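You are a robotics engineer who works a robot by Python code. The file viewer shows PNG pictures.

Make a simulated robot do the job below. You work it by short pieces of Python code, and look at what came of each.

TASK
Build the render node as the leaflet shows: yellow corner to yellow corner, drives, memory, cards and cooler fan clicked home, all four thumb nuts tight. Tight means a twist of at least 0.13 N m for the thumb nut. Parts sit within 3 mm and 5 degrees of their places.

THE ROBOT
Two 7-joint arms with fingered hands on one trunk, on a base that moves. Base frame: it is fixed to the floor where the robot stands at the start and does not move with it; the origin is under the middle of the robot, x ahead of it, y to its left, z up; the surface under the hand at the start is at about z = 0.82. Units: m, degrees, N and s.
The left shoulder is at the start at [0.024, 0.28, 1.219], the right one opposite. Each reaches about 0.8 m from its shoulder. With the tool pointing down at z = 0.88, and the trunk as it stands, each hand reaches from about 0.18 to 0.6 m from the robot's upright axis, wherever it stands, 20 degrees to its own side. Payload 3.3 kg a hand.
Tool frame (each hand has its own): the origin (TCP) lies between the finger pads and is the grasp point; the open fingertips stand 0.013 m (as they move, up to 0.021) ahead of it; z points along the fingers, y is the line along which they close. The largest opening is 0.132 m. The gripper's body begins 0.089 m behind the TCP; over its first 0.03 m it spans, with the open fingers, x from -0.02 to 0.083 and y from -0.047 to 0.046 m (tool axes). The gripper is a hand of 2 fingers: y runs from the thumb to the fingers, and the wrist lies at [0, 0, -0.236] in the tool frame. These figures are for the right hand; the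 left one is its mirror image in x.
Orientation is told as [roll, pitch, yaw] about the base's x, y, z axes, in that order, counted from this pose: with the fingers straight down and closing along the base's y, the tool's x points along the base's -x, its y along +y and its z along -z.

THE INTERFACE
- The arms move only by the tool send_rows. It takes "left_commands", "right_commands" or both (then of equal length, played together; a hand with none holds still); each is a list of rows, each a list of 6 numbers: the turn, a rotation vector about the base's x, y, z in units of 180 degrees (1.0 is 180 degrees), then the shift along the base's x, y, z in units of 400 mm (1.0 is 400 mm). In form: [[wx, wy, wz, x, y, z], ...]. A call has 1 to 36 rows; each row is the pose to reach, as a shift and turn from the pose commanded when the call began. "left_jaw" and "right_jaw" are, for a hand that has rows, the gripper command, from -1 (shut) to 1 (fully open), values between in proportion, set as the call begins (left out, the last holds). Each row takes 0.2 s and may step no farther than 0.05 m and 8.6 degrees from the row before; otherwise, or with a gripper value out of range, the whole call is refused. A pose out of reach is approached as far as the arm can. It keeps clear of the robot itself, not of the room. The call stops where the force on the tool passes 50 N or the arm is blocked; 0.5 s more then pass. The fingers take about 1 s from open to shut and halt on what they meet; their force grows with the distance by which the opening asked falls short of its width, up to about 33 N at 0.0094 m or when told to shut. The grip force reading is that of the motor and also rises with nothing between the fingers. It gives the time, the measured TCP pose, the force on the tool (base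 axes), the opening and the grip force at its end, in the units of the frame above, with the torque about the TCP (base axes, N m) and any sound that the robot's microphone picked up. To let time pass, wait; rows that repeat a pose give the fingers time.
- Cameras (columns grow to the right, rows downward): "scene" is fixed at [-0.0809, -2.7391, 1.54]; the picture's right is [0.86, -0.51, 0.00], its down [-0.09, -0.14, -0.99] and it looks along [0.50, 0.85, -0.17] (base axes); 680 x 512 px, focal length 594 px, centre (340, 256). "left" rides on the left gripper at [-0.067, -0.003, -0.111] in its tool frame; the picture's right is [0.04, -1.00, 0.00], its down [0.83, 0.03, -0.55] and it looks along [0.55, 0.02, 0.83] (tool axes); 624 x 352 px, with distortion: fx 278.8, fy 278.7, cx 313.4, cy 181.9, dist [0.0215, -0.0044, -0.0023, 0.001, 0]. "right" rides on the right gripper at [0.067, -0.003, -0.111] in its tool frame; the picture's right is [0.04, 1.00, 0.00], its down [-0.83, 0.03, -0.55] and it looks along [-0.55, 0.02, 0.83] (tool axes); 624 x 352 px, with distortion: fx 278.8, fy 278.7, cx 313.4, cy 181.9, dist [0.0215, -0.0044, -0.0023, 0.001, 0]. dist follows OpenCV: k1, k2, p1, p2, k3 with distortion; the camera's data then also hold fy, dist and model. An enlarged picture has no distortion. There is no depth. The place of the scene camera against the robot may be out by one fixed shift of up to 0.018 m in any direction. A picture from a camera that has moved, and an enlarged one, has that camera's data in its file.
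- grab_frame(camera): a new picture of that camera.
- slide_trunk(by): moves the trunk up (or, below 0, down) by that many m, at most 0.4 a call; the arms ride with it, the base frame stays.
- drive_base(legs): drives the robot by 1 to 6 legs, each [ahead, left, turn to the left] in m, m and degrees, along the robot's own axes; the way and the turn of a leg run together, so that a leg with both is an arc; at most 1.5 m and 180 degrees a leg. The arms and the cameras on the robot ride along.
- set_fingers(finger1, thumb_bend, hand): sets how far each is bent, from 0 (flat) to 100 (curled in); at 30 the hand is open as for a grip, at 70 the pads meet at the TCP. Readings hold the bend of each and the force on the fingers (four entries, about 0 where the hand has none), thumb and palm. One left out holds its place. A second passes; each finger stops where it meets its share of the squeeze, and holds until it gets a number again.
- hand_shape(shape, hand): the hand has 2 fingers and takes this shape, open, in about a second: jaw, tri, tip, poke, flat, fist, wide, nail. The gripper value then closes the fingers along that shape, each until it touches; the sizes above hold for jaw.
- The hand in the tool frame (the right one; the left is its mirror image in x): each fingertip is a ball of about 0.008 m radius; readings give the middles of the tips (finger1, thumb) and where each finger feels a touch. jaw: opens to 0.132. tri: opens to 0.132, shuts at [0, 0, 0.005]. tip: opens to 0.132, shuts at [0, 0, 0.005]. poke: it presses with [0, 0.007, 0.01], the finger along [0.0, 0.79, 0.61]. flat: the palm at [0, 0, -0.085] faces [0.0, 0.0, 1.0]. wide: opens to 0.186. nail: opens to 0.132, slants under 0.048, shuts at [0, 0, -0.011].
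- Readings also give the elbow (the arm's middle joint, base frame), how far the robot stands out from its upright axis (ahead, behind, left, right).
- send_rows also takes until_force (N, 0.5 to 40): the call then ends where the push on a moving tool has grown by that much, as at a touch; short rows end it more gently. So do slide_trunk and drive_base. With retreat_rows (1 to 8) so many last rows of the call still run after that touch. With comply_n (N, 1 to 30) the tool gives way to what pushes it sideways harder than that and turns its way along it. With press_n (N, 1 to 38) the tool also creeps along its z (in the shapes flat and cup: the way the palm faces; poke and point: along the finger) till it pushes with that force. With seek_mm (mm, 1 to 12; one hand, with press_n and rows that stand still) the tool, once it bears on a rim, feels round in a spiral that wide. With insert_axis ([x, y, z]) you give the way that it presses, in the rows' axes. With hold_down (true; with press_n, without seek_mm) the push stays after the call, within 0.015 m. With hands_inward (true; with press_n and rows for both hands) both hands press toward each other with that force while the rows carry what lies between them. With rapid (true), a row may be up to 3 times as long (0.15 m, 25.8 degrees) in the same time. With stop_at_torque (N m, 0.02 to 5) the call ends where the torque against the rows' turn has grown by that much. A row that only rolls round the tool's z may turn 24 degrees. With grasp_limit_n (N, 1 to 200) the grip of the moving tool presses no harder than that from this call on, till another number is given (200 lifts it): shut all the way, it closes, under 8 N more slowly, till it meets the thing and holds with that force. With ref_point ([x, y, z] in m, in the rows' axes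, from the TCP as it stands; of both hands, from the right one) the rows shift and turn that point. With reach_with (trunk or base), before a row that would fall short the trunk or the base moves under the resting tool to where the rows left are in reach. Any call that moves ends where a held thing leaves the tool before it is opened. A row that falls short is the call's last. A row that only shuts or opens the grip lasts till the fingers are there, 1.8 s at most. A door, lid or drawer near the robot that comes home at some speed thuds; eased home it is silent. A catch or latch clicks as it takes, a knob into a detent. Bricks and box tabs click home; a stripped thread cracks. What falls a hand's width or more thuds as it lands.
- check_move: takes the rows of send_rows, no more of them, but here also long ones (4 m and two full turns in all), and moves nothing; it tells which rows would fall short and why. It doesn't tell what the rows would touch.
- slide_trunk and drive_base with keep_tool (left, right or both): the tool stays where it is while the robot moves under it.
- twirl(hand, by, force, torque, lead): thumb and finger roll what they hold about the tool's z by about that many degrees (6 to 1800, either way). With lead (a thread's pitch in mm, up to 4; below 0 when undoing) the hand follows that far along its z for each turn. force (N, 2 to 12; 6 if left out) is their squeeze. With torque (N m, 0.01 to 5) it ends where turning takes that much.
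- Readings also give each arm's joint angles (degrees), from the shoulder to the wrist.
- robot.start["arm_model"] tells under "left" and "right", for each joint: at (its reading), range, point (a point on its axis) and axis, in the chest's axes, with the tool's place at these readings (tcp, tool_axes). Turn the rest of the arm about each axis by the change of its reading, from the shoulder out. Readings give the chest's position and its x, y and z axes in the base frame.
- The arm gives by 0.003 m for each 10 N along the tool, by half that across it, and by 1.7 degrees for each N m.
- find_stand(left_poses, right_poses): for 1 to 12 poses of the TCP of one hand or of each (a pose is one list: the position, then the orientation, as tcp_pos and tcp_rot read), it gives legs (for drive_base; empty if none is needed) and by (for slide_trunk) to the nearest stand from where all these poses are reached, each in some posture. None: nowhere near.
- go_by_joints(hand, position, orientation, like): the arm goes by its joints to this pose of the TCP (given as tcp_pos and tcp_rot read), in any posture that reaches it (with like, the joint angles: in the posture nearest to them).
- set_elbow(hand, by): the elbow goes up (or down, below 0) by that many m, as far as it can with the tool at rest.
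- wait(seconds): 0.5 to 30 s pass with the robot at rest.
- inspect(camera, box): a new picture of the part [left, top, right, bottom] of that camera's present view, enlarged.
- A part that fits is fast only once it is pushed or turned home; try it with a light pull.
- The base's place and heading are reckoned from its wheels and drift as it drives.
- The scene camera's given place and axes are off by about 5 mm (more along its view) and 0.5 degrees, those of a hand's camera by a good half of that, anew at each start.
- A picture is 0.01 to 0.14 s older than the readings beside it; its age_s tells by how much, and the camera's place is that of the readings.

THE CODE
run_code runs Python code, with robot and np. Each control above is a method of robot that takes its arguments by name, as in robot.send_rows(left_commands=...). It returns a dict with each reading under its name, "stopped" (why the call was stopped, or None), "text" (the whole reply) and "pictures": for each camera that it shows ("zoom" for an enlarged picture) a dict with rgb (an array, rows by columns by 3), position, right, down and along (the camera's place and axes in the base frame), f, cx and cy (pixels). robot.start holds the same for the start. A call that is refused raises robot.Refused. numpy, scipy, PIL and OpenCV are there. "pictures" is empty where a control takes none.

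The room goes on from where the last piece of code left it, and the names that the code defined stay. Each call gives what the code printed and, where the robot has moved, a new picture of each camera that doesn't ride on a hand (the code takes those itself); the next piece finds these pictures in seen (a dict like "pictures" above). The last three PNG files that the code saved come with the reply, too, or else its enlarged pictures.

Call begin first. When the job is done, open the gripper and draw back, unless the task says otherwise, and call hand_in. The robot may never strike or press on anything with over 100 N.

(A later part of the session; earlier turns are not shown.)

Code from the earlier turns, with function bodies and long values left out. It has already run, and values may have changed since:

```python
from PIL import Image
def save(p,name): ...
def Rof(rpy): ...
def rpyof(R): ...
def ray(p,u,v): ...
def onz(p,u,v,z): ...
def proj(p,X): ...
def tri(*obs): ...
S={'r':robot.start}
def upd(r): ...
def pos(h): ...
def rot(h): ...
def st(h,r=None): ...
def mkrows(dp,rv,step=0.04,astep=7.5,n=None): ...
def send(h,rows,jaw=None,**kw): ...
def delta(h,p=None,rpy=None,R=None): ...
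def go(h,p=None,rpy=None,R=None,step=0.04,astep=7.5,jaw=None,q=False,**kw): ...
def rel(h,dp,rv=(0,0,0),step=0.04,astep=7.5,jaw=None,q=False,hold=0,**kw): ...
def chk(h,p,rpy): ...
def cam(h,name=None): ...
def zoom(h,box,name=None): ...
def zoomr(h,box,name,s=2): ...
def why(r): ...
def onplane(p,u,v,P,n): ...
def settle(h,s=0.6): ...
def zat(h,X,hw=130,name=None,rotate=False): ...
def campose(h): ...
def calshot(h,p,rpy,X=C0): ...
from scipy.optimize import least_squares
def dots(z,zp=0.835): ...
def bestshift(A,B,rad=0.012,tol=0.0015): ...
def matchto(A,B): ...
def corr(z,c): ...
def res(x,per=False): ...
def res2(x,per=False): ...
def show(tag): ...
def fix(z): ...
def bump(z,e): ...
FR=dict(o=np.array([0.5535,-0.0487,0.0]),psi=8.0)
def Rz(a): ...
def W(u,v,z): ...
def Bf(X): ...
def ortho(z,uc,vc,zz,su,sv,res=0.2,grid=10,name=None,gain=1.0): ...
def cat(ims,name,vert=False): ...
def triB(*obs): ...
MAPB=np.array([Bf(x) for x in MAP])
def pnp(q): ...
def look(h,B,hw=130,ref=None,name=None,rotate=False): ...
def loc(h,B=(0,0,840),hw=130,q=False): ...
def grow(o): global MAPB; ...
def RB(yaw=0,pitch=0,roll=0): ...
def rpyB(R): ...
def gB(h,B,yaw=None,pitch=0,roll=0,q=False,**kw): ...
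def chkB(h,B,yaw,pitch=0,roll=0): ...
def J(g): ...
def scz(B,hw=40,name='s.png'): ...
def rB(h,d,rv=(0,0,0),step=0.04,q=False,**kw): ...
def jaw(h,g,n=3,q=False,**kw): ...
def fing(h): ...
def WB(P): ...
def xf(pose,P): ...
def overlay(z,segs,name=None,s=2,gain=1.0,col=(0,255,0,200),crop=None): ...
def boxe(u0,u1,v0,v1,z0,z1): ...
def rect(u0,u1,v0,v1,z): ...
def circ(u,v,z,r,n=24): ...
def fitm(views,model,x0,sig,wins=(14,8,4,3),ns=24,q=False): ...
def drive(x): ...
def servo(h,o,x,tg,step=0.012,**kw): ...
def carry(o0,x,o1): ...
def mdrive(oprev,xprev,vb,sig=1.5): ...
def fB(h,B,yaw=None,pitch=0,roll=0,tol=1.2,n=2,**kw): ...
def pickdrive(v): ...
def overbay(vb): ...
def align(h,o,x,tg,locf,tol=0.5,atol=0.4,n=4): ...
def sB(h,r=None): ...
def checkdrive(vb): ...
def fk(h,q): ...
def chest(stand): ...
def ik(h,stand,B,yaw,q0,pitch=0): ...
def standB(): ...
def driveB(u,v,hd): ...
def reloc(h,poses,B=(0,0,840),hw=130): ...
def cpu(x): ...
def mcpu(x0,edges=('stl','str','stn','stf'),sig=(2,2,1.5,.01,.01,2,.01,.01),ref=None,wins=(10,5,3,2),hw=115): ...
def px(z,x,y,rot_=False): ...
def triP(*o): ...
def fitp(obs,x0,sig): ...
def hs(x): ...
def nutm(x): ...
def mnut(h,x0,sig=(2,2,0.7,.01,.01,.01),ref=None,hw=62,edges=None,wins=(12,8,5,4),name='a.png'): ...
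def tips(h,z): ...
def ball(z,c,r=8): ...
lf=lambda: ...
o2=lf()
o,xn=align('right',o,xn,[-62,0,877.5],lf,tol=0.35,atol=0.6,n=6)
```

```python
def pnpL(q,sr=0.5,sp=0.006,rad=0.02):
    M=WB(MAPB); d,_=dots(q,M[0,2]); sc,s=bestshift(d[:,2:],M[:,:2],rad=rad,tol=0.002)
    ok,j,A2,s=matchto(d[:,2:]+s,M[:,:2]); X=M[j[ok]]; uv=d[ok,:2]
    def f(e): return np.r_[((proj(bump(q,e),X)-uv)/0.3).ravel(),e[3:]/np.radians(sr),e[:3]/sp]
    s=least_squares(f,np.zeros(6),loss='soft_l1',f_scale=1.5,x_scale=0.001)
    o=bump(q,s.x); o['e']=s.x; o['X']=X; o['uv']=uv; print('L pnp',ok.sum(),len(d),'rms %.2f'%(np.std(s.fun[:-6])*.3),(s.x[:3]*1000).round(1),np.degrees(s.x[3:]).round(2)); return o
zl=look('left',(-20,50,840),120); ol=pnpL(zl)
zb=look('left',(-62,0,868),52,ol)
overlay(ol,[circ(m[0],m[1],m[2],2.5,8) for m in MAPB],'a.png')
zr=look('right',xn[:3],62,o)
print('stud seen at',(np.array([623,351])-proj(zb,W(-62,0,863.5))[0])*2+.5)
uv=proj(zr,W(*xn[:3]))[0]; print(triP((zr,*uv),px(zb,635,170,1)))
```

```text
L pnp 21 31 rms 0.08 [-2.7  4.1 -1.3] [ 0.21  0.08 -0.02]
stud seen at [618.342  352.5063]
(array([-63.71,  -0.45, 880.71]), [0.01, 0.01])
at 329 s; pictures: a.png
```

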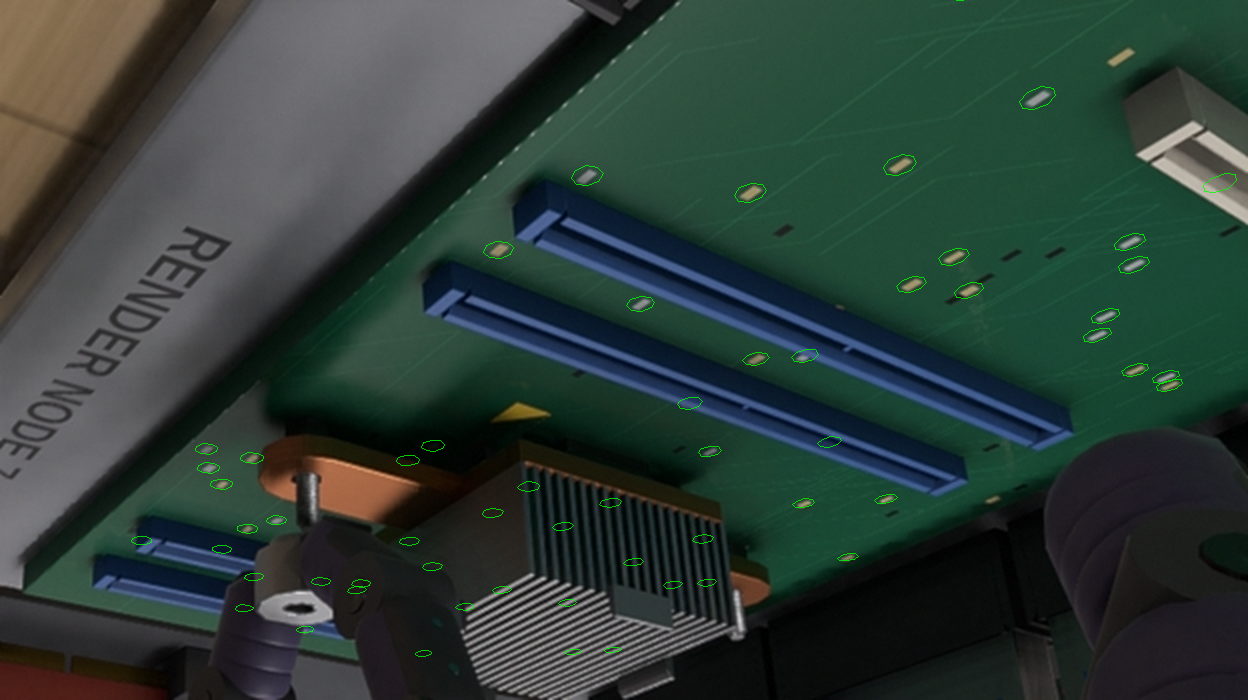

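```python
def nutm(x):
    e={}
    for nm,r,n in (('o',8.08,16),('i',2.97,12)):
        c=xf(x,circ(0,0,0,r,n))
        for i in range(n): e[nm+str(i)]=(c[i],c[i+1])
    return e
xn[:3]=[-63.71,-0.45,880.71]
o,xn=align('right',o,xn,[-62,0,878.5],lf,tol=0.35,atol=0.6,n=6)
z1=look('left',(-62,0,868),52,ol)
r=rB('right',(0,0,-8),step=0.0005,until_force=2); settle('right'); sB('right'); fing('right')
o2=lf(); print(carry(o,xn,o2))
z2=look('left',(-62,0,868),52,ol)
def two(zs,name='a.png',crop=(330,0,950,700),rot_=True):
    ims=[]
    for z in zs:
        a=np.asarray(z['rgb']).astype(np.uint8); im=Image.fromarray(a[::-1,::-1] if rot_ else a); ims.append(im.resize((im.width*2,im.height*2),Image.LANCZOS).crop(crop))
    cat(ims,name)
two([z1,z2])
```

```text
move [ 1.71  0.45 -2.21] [0.14 0.02 0.  ]
pnp n 16 rms 0.23 e [ 0.25 -0.04  0.36] [-0.   -0.01  0.06] tcpB [-61.24  -0.21 880.01] rpy [ 0.14  0.13 -0.22]
  part [-62.19   0.04 879.06   0.19   0.11   0.06]
right t 333.5 B [-61.4   0.9 870.5] rpy [ 0.1  0.2 -0.4] F [-0.7 -0.8 -1.3] M [ 0.01 -0.02  0.02] gap 0.0128 grip 5.6 
right t 334.1 B [-61.5   1.1 870.5] rpy [ 0.1  0.2 -0.3] F [-0.2  0.1  0.7] M [-0.01  0.04  0.01] gap 0.0128 grip 5.7 
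{'right_finger_gap': 0.0128, 'right_bend': [67.0, 66.0], 'right_finger forces': [5.4, 0.0, 0.0, 0.0, 5.3, 0.0], 'right_fingertips': [[0.0005, 0.0142, 0.0043], [-0.0012, -0.0152, 0.0053]], 'right_touch': [[-0.0006, 0.0079, 0.0044], [-0.0004, -0.0085, 0.0051]]}
pnp n 11 rms 0.29 e [ 0.01 -0.38  0.43] [ 0.02 -0.    0.1 ] tcpB [-61.01   0.14 871.09] rpy [ 0.13  0.14 -0.22]
[-61.9616   0.3909 870.1366   0.1805   0.1086   0.0653]
at 334 s; pictures: scene, a.png
```

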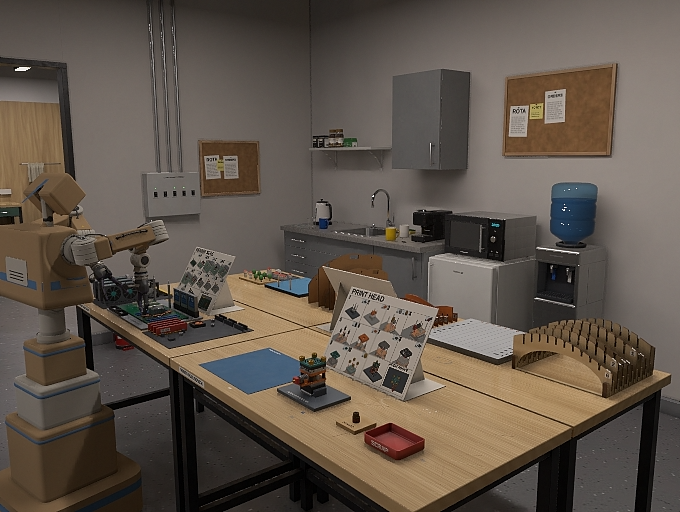

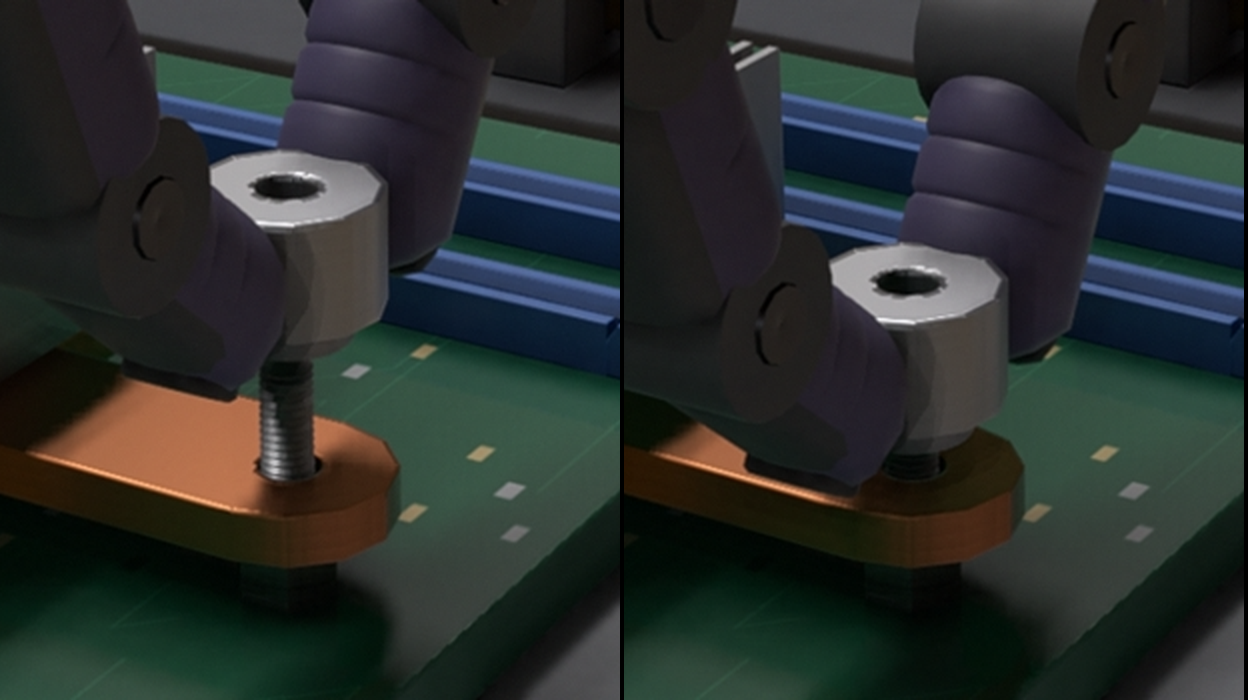

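```python
r=rB('right',(0,0,-6),step=0.0005,until_force=2.5); settle('right'); sB('right'); fing('right')
o2=lf(); print(carry(o,xn,o2))
z1=look('left',(-62,0,868),52,ol); two([z2,z1])
```

```text
right t 336.0 B [-62.9   0.4 868.1] rpy [ 0.1  0.1 -0.4] F [ 1.5 -1.1  2.5] M [ 0.01 -0.02 -0.02] gap 0.0131 grip 5.9 ['stopped in row 7 ( (touch)']
right t 336.6 B [-62.9   0.4 868.1] rpy [ 0.1  0.1 -0.3] F [ 1.8 -1.2  1.9] M [-0.01  0.03 -0.01] gap 0.0131 grip 6.1 
{'right_finger_gap': 0.0131, 'right_bend': [67.0, 66.0], 'right_finger forces': [5.5, 0.0, 0.0, 0.1, 6.2, 0.0], 'right_fingertips': [[0.0005, 0.0142, 0.0043], [-0.0012, -0.0152, 0.0053]], 'right_touch': [[0.0002, 0.0082, 0.0057], [0.0005, -0.0078, 0.0058]]}
pnp n 11 rms 0.28 e [ 1.21 -0.15  0.49] [-0.   -0.03  0.09] tcpB [-61.17   0.09 868.7 ] rpy [ 0.13  0.1  -0.23]
[-62.1192   0.3344 867.7456   0.1788   0.0745   0.0609]
at 337 s; pictures: scene, a.png
```

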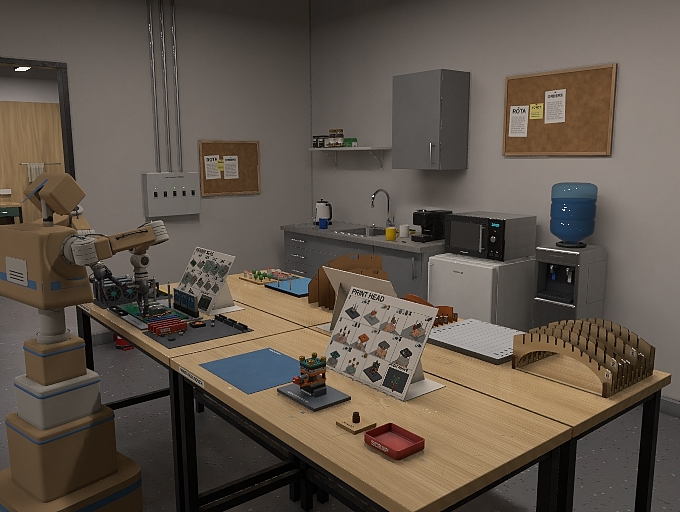

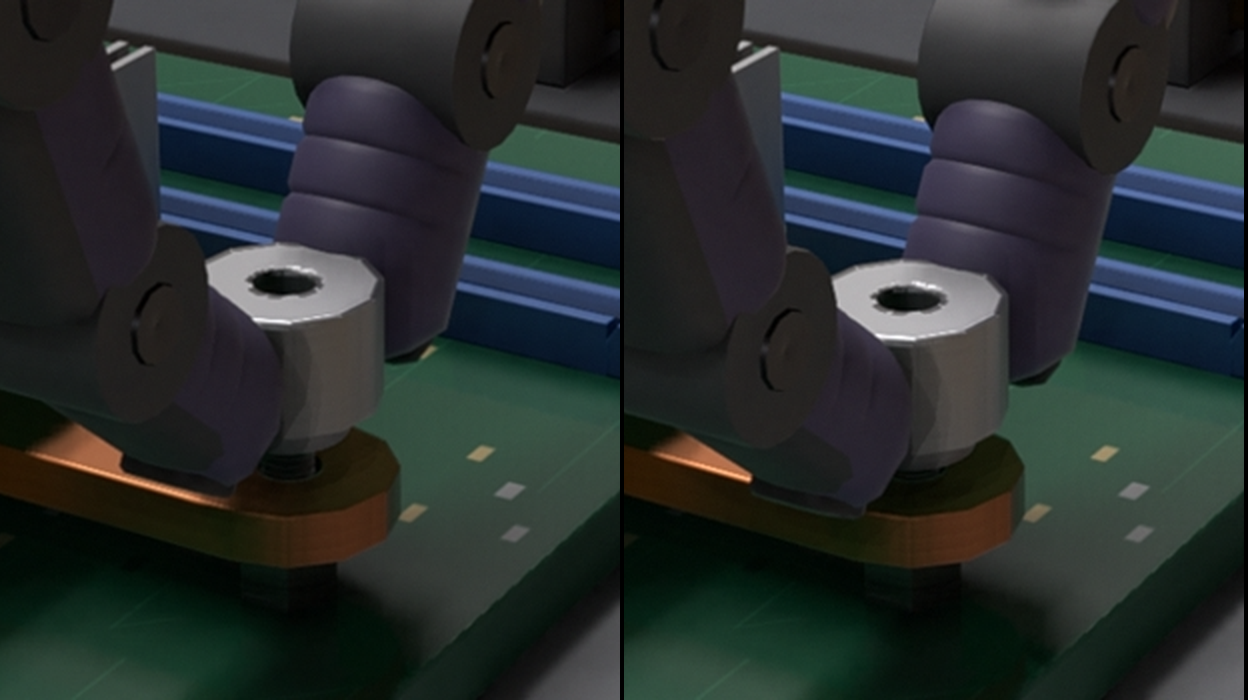

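```python
r=upd(robot.twirl(hand='right',by=30,force=6,torque=0.1)); sB('right',r); fing('right')
z2=look('left',(-62,0,868),52,ol); two([z1,z2]); z=look('right',(-62,0,868),70,None,'b.png')
```

```text
right t 342.2 B [-63.2   0.7 868. ] rpy [ -0.1   0.4 -30.1] F [-0.5  0.1  1.2] M [ 0.03 -0.    0.  ] gap 0.0198 grip 0.0 ['fingers rolled: 30.0', 'strokes: 1']
{'right_finger_gap': 0.0198, 'right_bend': [64.0, 64.0], 'right_finger forces': [0.0, 0.0, 0.1, 0.0, 0.0, 0.1], 'right_fingertips': [[-0.0002, 0.018, 0.0047], [0.0005, -0.0186, 0.0042]], 'right_touch': [[0.0002, 0.0082, 0.0057], [0.0005, -0.0078, 0.0058]]}
at 342 s; pictures: scene, a.png, b.png
```

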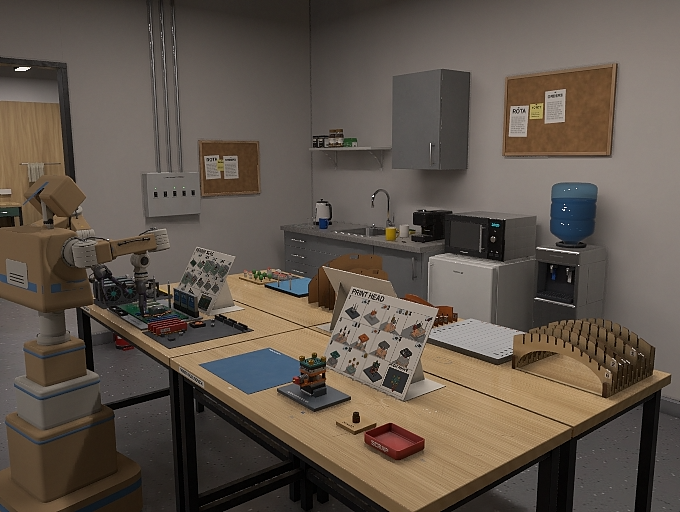

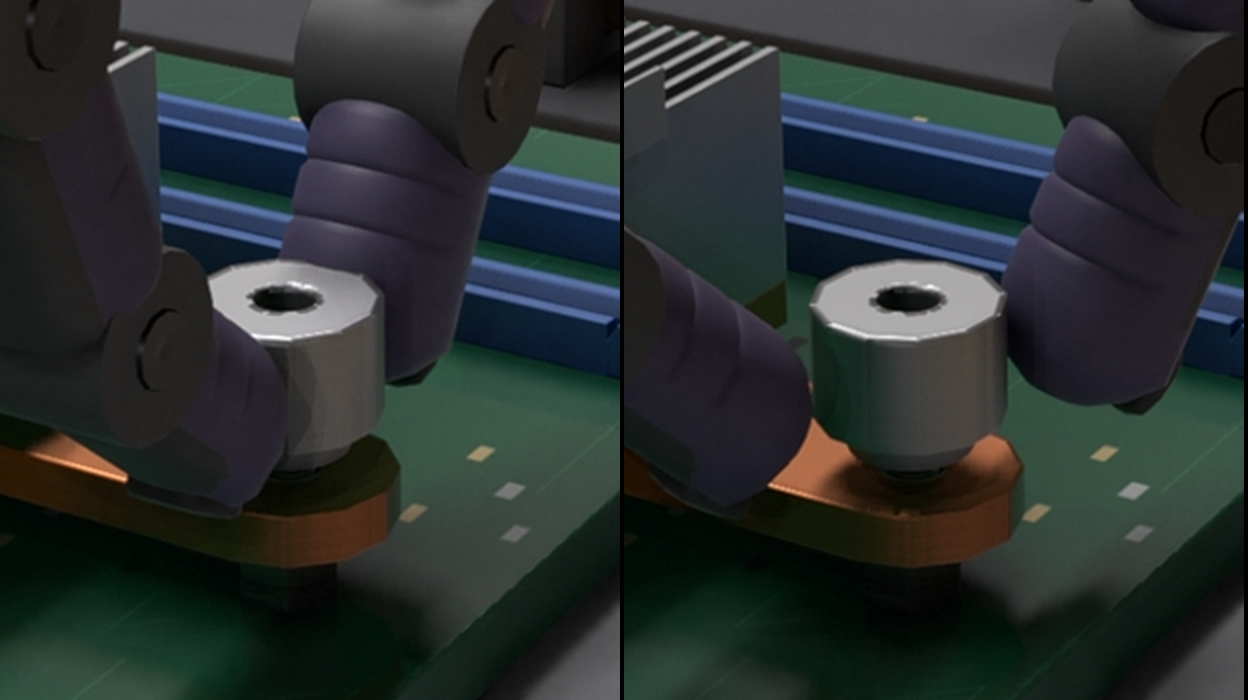

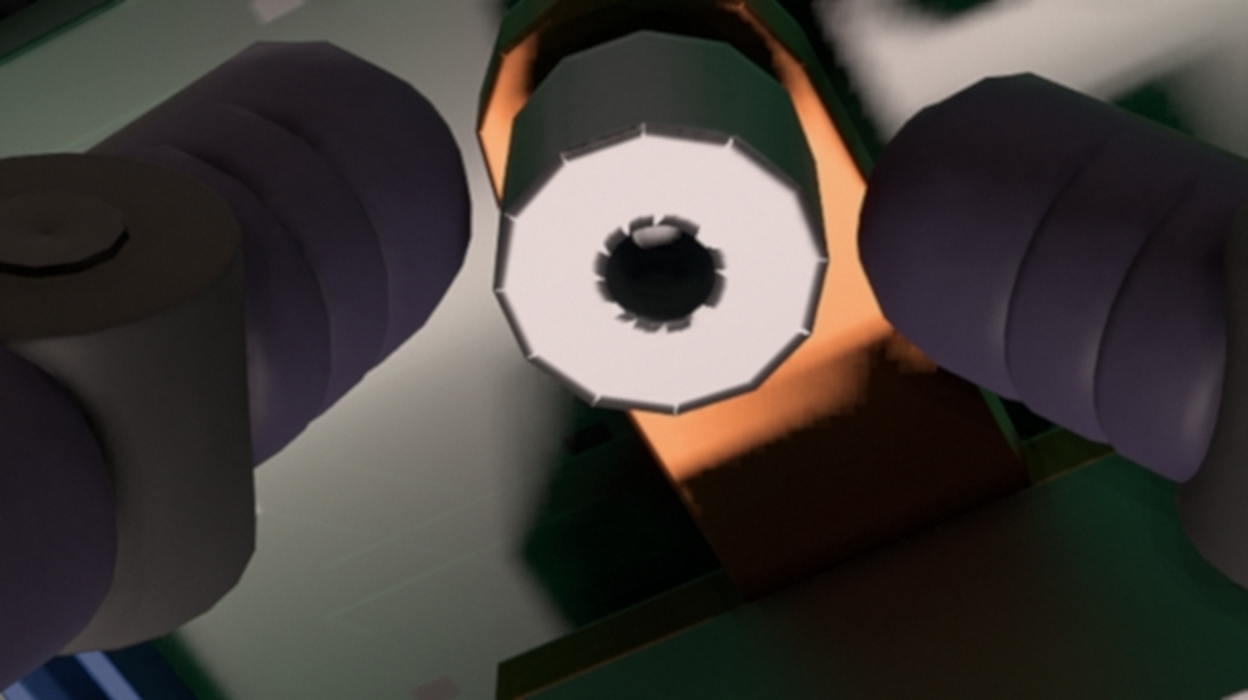

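```python
why(r)
def turn(h,a,per=8,hold=0,q=True,dz=0,**kw):
    n=int(np.ceil(abs(a)/per)); rows=[[0,0,a/180*i/n,0,0,dz/400*i/n] for i in range(1,n+1)]; rows+=[rows[-1]]*hold
    r=send(h,rows,**kw)
    if not q: sB(h,r)
    return r
def yawB(h): return rpyB(rot(h))[2]
def wrap(a): return (a+180)%360-180
def stroke(h,y0,y1,F=10,tq=0.08,per=8,opn=24):
    r=turn(h,wrap(y0-yawB(h)),per=15)
    jaw(h,0,1,q=True,grasp_limit_n=F)
    a0=yawB(h); g=S['r'][h+'_finger_gap']
    r=turn(h,y1-y0,per=per,stop_at_torque=tq,hold=0); sB(h,r)
    return r
def nuttop():
    z=look('left',(-62,0,868),52,ol); return z
jaw('right',24,1,q=True)
fB('right',(-62,0,868),-30,tol=0.8); 
for i in range(3):
    r=stroke('right',30,-30)
    if r['stopped']: break
    jaw('right',24,1,q=True)
z1=nuttop(); two([z2,z1])
```

```text
[]
right t 344.9 B [-60.1  -0.8 868.1] rpy [ -0.2   0.  -29.8] F [-0.1  0.3  0.3] M [-0.06 -0.03 -0.02] gap 0.0238 grip 0.1 
right t 349.2 B [-60.4  -0.9 868.6] rpy [ -0.3   0.4 -30.2] F [-1.2 -2.2  0.6] M [-0.02  0.02  0.07] gap 0.0131 grip 6.4 
right t 354.8 B [-61.2  -0.7 867.8] rpy [ -0.2   0.3 -30. ] F [-2.   2.   0.3] M [ 0.05 -0.01  0.02] gap 0.014 grip 10.6 
right t 360.5 B [-61.3  -2.2 867.1] rpy [ -0.4   0.4 -29.8] F [-4.7 -2.5  1.1] M [-0.01  0.02  0.  ] gap 0.0127 grip 9.5
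at 363 s; pictures: scene, a.png
```

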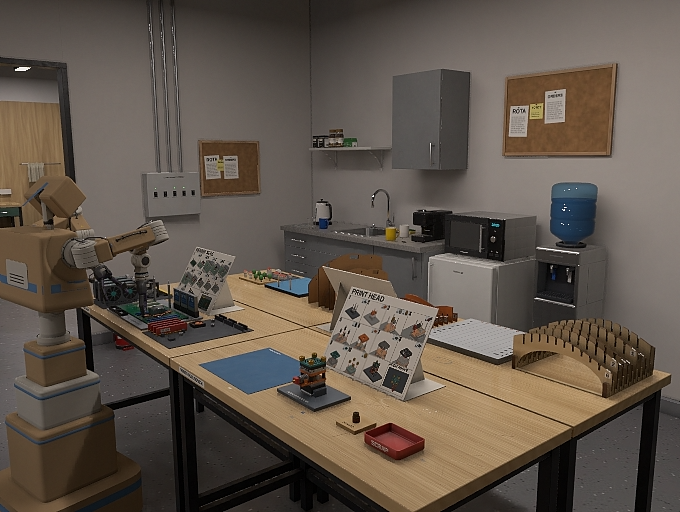

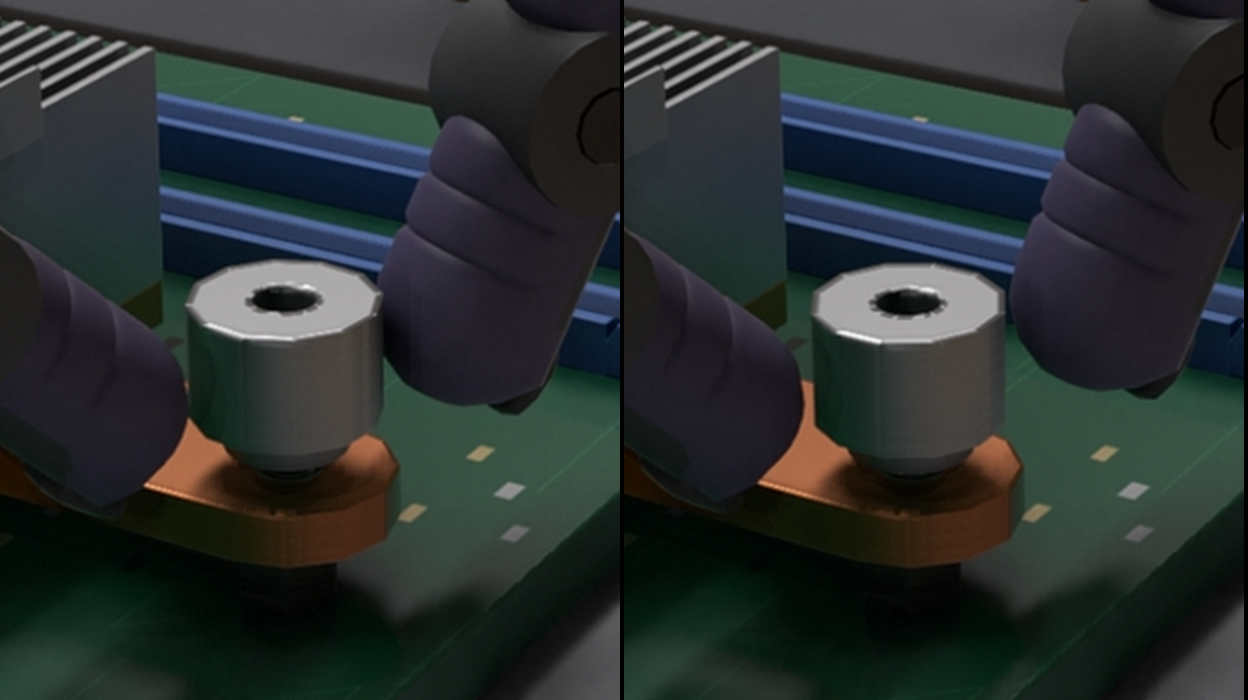

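```python
def FB(h): return Rz(FR['psi']).T@np.array(S['r'][h+'_contact_force'])
def rundown(h,y0,y1,n,F=8,tq=0.08,opn=24,pitch=0.75):
    for i in range(n):
        r=stroke(h,y0,y1,F,tq)
        if r['stopped'] or 'heard' in r['text']: return r
        f=FB(h); jaw(h,opn,1,q=True)
        d=np.r_[np.clip(f[:2]*0.12,-0.7,0.7),-pitch*abs(y1-y0)/360]
        rB(h,d,q=True)
    return r
rB('right',(-0.8,0,0),q=True)
r=rundown('right',30,-30,12)
z2=nuttop(); two([z1,z2])
```

```text
right t 367.6 B [-62.3  -0.6 867.3] rpy [ -0.2   0.2 -30.2] F [ 0.7 -1.3  1.2] M [0.   0.02 0.05] gap 0.0129 grip 7.7 
right t 373.5 B [-61.6  -2.3 867.7] rpy [ -0.2   0.5 -30.2] F [ 0.6  0.5 -0.9] M [ 0.03 -0.02  0.03] gap 0.0137 grip 8.5 
right t 379.2 B [-60.6  -0.1 868.3] rpy [  0.1   0.3 -30. ] F [-0.5 -1.1  0.1] M [ 0.03 -0.01  0.  ] gap 0.0154 grip 7.8 
right t 385.5 B [-61.8  -0.9 866.3] rpy [ -0.1   0.2 -30. ] F [0.5 0.5 0.5] M [ 0.04  0.   -0.01] gap 0.0132 grip 3.7 
right t 391.3 B [-61.1  -0.4 867.1] rpy [  0.    0.4 -30.1] F [-1.5  0.8 -0.5] M [0.02 0.02 0.04] gap 0.0131 grip 7.7 
right t 397.0 B [-60.9  -2.1 868.2] rpy [ -0.1   0.3 -30.1] F [-0.1  0.4  0.4] M [0.02 0.03 0.  ] gap 0.0139 grip 6.4 
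right t 402.6 B [-62.3  -1.1 867.7] rpy [ -0.2   0.2 -30.2] F [ 1.  -0.   1.2] M [0.01 0.03 0.04] gap 0.0143 grip 4.2 
right t 408.3 B [-62.8  -1.3 867.6] rpy [ -0.1   0.4 -30.3] F [-0.4 -1.7  0.8] M [-0.01  0.03  0.02] gap 0.0127 grip 7.9 
right t 414.3 B [-63.   -1.7 867.8] rpy [ -0.2   0.3 -30.2] F [-1.2  0.1  0.9] M [0.01 0.01 0.04] gap 0.0117 grip 7.8 
right t 420.2 B [-63.1  -0.6 866.7] rpy [ -0.3   0.5 -29.8] F [-0.8  0.1  0.2] M [0. 0. 0.] gap 0.012 grip 8.4 
right t 425.7 B [-61.1  -1.6 865.8] rpy [ -0.2   0.1 -30.3] F [-0.9 -0.1  0.6] M [ 0.01 -0.    0.04] gap 0.0128 grip 7.8 
right t 431.8 B [-61.2  -0.4 866.5] rpy [ -0.1   0.3 -30.1] F [-0.8  0.6  0.8] M [-0.01  0.03  0.01] gap 0.0108 grip 3.8
at 434 s; pictures: scene, a.png
```

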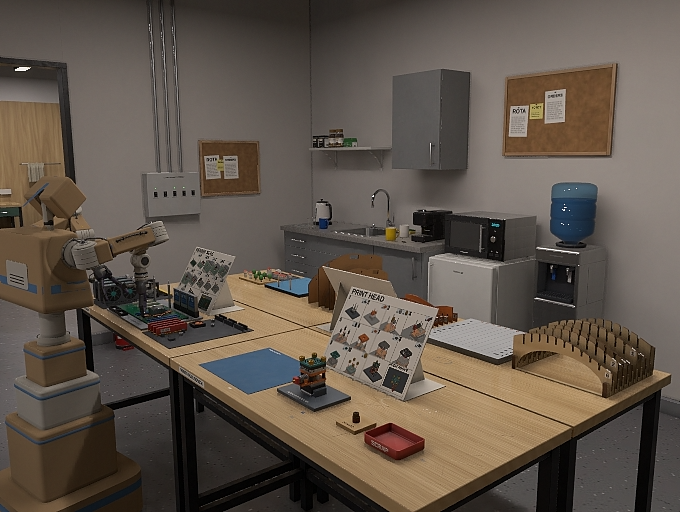

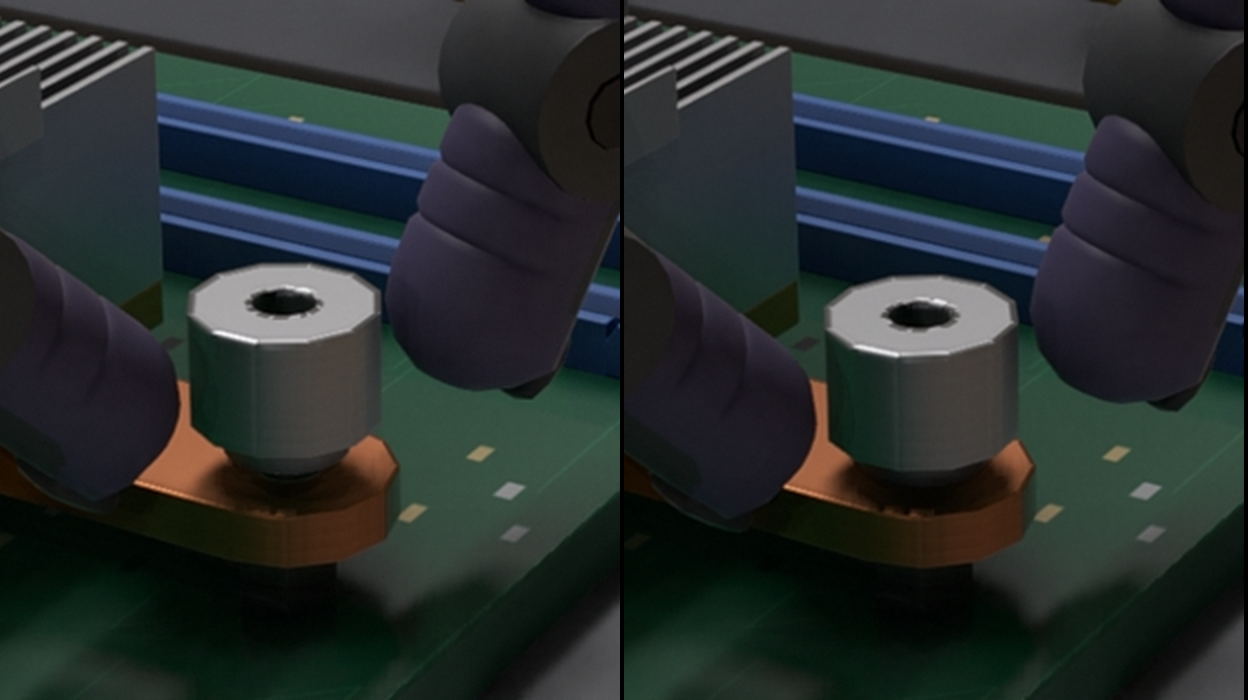

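```python
def stroke(h,y0,y1,F=10,tq=0.08,per=8,opn=24):
    r=turn(h,wrap(y0-yawB(h)),per=15)
    jaw(h,0,3,q=True,grasp_limit_n=F)
    r=turn(h,y1-y0,per=per,stop_at_torque=tq,hold=0); sB(h,r)
    return r
r=rundown('right',30,-30,9,F=16,tq=0.08)
z1=nuttop(); two([z2,z1])
```

```text
right t 438.2 B [-62.5  -0.9 867.6] rpy [ -0.1   0.3 -30.3] F [-0.6  1.8  0.1] M [0.03 0.04 0.02] gap 0.0119 grip 15.4 
right t 444.3 B [-61.6  -0.6 867.5] rpy [  0.    0.4 -29.7] F [-0.8  2.2 -0.2] M [ 0.01 -0.    0.02] gap 0.0117 grip 12.0 
right t 450.3 B [-62.4   0.5 867.4] rpy [ -0.2   0.3 -30.5] F [ 1.5 -1.4  0.2] M [-0.02 -0.03  0.03] gap 0.0126 grip 7.0 
right t 456.9 B [-61.8  -0.8 866.2] rpy [ -0.3   0.4 -29.9] F [-0.4  1.   0.2] M [ 0.05 -0.04  0.03] gap 0.0132 grip 15.8 
right t 463.1 B [-62.8  -0.6 865.6] rpy [  0.    0.3 -30.4] F [2.  0.8 1.1] M [-0.03 -0.04 -0.01] gap 0.0126 grip 16.1 
right t 470.2 B [-61.8  -0.8 866.7] rpy [ -0.2   0.2 -30. ] F [ 0.7 -0.6  0.7] M [ 0.   -0.04  0.01] gap 0.0112 grip 16.1 
right t 477.2 B [-61.3   0.3 867.2] rpy [ -0.2   0.4 -29.9] F [ 0.2 -0.3  1.9] M [0.02 0.04 0.03] gap 0.0137 grip 7.1 
right t 483.3 B [-62.9   1.3 867.1] rpy [ -0.    0.2 -30.1] F [ 2.2 -0.1 -0.4] M [ 0.06 -0.04  0.04] gap 0.0134 grip 11.3 
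right t 489.9 B [-62.3   0.6 865.5] rpy [ -0.2   0.5 -30.1] F [ 0.4 -1.7 -0.4] M [-0.01 -0.01  0.01] gap 0.013 grip 15.8
at 492 s; pictures: scene, a.png
```

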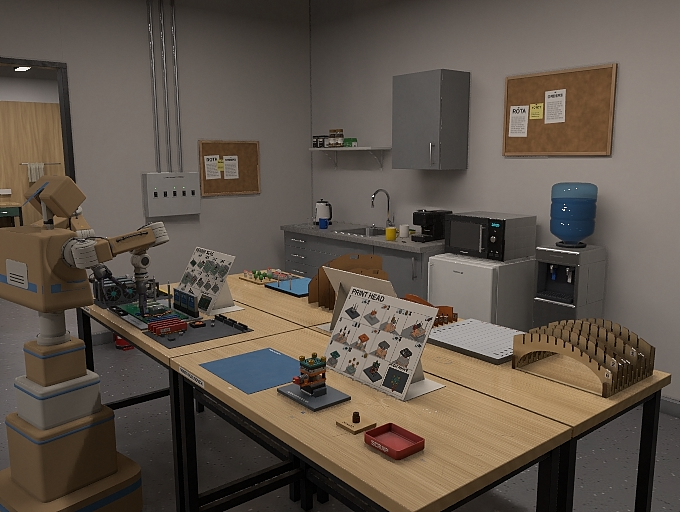

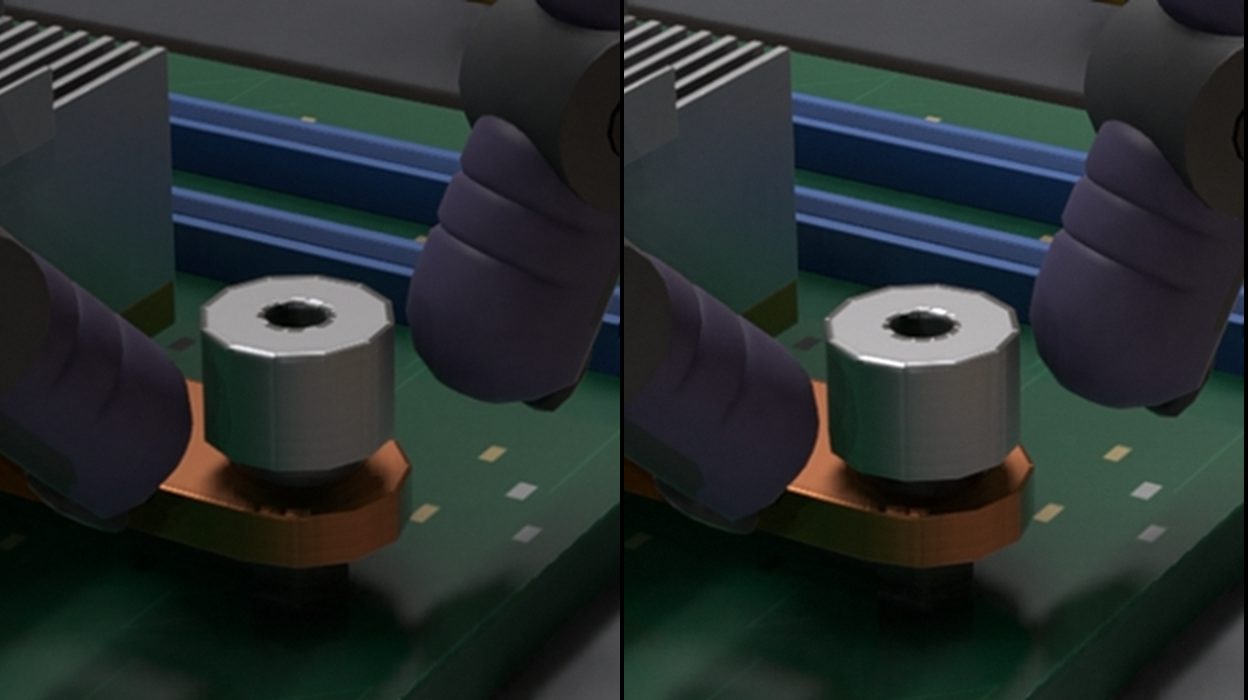

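```python
rB('right',(0,0,-0.8),q=True)
r=rundown('right',30,-30,8,F=16,tq=0.08)
z2=nuttop(); two([z1,z2])
```

```text
right t 496.8 B [-63.8  -1.5 864.5] rpy [  0.3   0.8 -29.3] F [-1.9 -0.5  1. ] M [ 0.08 -0.01  0.09] gap 0.0131 grip 16.3 ['stopped in row 8 (right hand): the torque grew by the amount asked; the commanded pose is now the measured one']
at 497 s; pictures: scene, a.png
```

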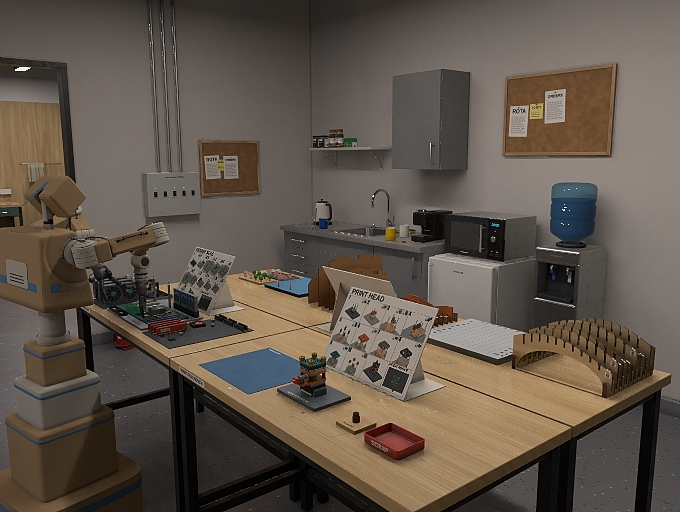

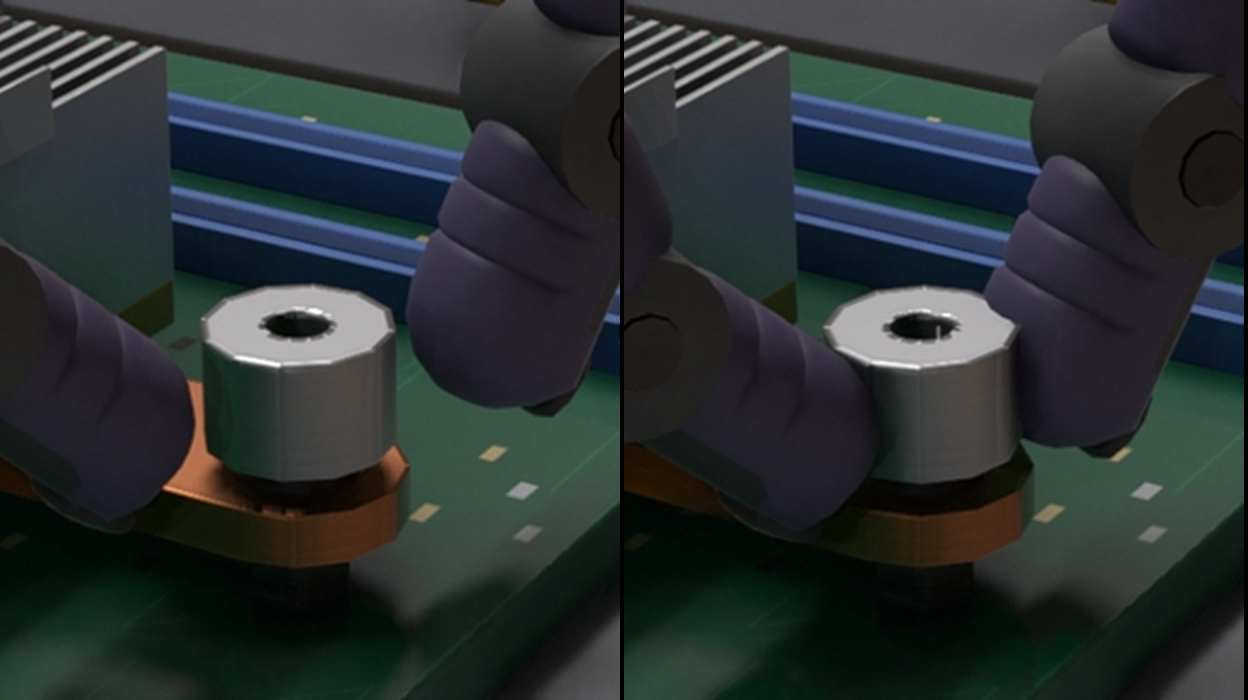

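```python
def meanM(h,n=6):
    M=[];F=[]
    for i in range(n):
        settle(h,0.5); M.append(S['r'][h+'_moment']); F.append(S['r'][h+'_contact_force'])
    return np.mean(M,0),np.mean(F,0)
def tighten(h,B,y0,target=0.18,maxa=44,da=4,F=200):
    jaw(h,25,2,q=True); turn(h,wrap(y0-yawB(h)),per=12); fB(h,B,y0,tol=0.8)
    M0,F0=meanM(h,8); print('zero',M0.round(3))
    jaw(h,0,4,grasp_limit_n=F); a=0
    while a<maxa:
        r=turn(h,-da,per=2,stop_at_torque=0.25); a+=da
        M,Fm=meanM(h,4); m=M[2]-M0[2]
        if m>target-0.03: M2,_=meanM(h,6); m=(4*M[2]+6*M2[2])/10-M0[2]
        print(a,'yaw %.1f'%yawB(h),'Mz %.3f'%m,'F',Fm.round(1),'grip',S['r'][h+'_grasp_force'],'gap',S['r'][h+'_finger_gap'],r['stopped'],[l for l in r['text'].split('\n') if 'heard' in l])
        if m>=target or r['stopped'] or 'heard' in r['text']: break
    return m
m=tighten('right',(-62,0,865),22)
z1=nuttop(); two([z2,z1])
```

```text
right t 500.4 B [-62.    0.  865.2] rpy [-0.1  0.  21.8] F [ 0.5  0.4 -0.3] M [0.02 0.02 0.  ] gap 0.0257 grip 0.1 
zero [ 0.003 -0.002  0.002]
right t 506.5 B [-61.7  -0.2 864.7] rpy [-0.1  0.2 21.7] F [-1.6  0.7 -1.4] M [ 0.04  0.01 -0.03] gap 0.014 grip 33.0 
4 yaw 18.0 Mz 0.030 F [-2.8 -0.1 -2.1] grip 33.2 gap 0.0139 None []
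8 yaw 13.8 Mz 0.020 F [-2.2  0.4 -3.5] grip 33.0 gap 0.0139 None []
12 yaw 10.1 Mz 0.020 F [-2.6  0.8 -4.6] grip 33.3 gap 0.0136 None []
16 yaw 6.0 Mz 0.012 F [-2.4  0.8 -4.4] grip 33.4 gap 0.0136 None []
20 yaw 1.8 Mz 0.043 F [-2.4  1.5 -5.5] grip 33.0 gap 0.0135 None []
24 yaw -2.1 Mz -0.003 F [-1.8  1.3 -4.9] grip 32.6 gap 0.0137 None []
28 yaw -6.2 Mz 0.020 F [-2.8  1.6 -2.7] grip 32.8 gap 0.0138 None []
32 yaw -10.0 Mz 0.023 F [-2.6  1.  -2.4] grip 32.9 gap 0.0137 None []
36 yaw -14.1 Mz 0.033 F [-1.3  3.7 -5.4] grip 33.0 gap 0.0136 None []
40 yaw -18.0 Mz 0.013 F [-2.1  1.2 -5. ] grip 32.6 gap 0.0137 None []
44 yaw -22.1 Mz 0.033 F [-3.1  0.6 -2.8] grip 33.1 gap 0.0137 None []
at 537 s; pictures: scene, a.png
```

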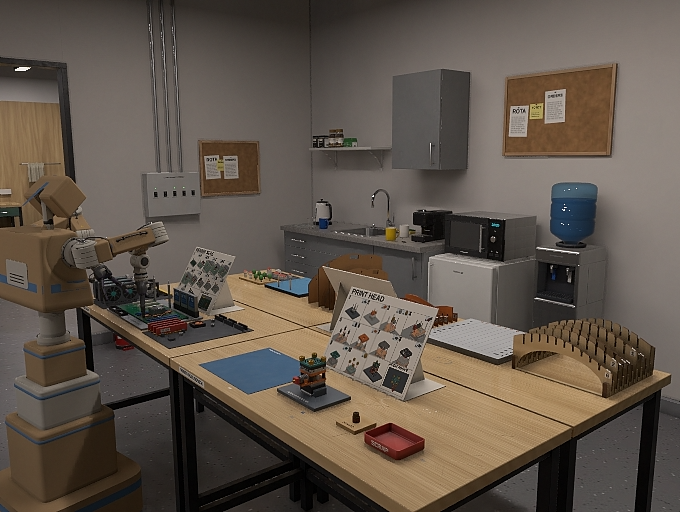

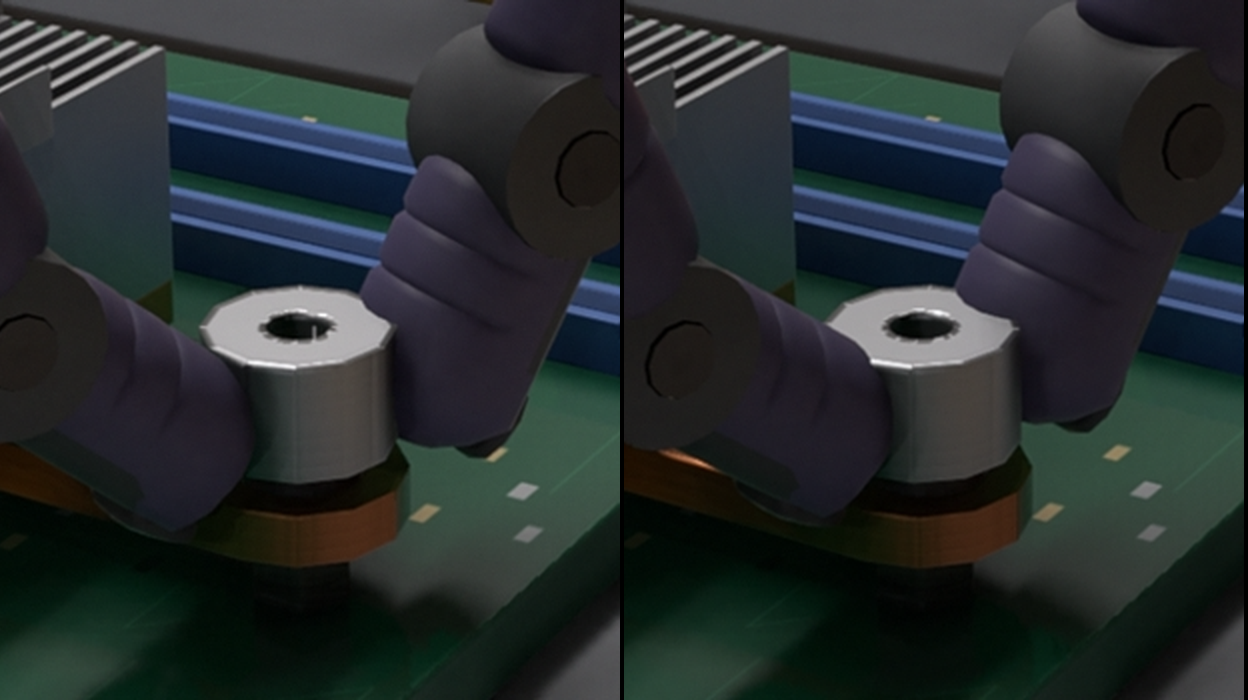

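```python
jaw('right',24,2,q=True); rB('right',(-0.5,0,0.3),q=True)
r=rundown('right',26,-26,8,F=16,tq=0.08,pitch=0.3)
z2=nuttop(); two([z1,z2])
```

```text
right t 544.1 B [-60.9  -1.4 865.2] rpy [  0.1   0.  -25.9] F [0.4 2.3 2.1] M [ 0.02 -0.01 -0.01] gap 0.0127 grip 16.3 
right t 550.1 B [-62.4   0.4 865.8] rpy [ -0.1   0.  -26.4] F [ 2.1 -0.1 -0.6] M [ 0.02 -0.   -0.01] gap 0.0129 grip 15.7 
right t 555.9 B [-62.1  -0.3 865.5] rpy [ -0.3   0.  -26.1] F [ 0.4 -1.3  1. ] M [0.02 0.02 0.03] gap 0.0133 grip 15.3 
right t 561.9 B [-61.9   0.1 865.6] rpy [ -0.1   0.1 -26.2] F [ 1.3 -0.8 -0.8] M [-0.06 -0.    0.03] gap 0.0134 grip 16.2 
right t 568.1 B [-62.5  -2.3 865.4] rpy [ -0.1  -0.2 -26. ] F [ 1.4 -0.4  0.1] M [0.04 0.01 0.03] gap 0.0138 grip 15.6 
right t 574.5 B [-61.3   0.4 864.4] rpy [ -0.3   0.1 -25.7] F [-0.7 -1.5  0.3] M [-0.02  0.01  0.09] gap 0.0141 grip 16.0 
right t 580.1 B [-62.4  -0.8 864.7] rpy [0.  0.  3.3] F [-0.1 -0.5  1.1] M [-0.04 -0.    0.08] gap 0.0134 grip 15.6 ['stopped in row 4 (right hand): the torque grew by the amount asked; the commanded pose is now the measured one']
at 580 s; pictures: scene, a.png
```

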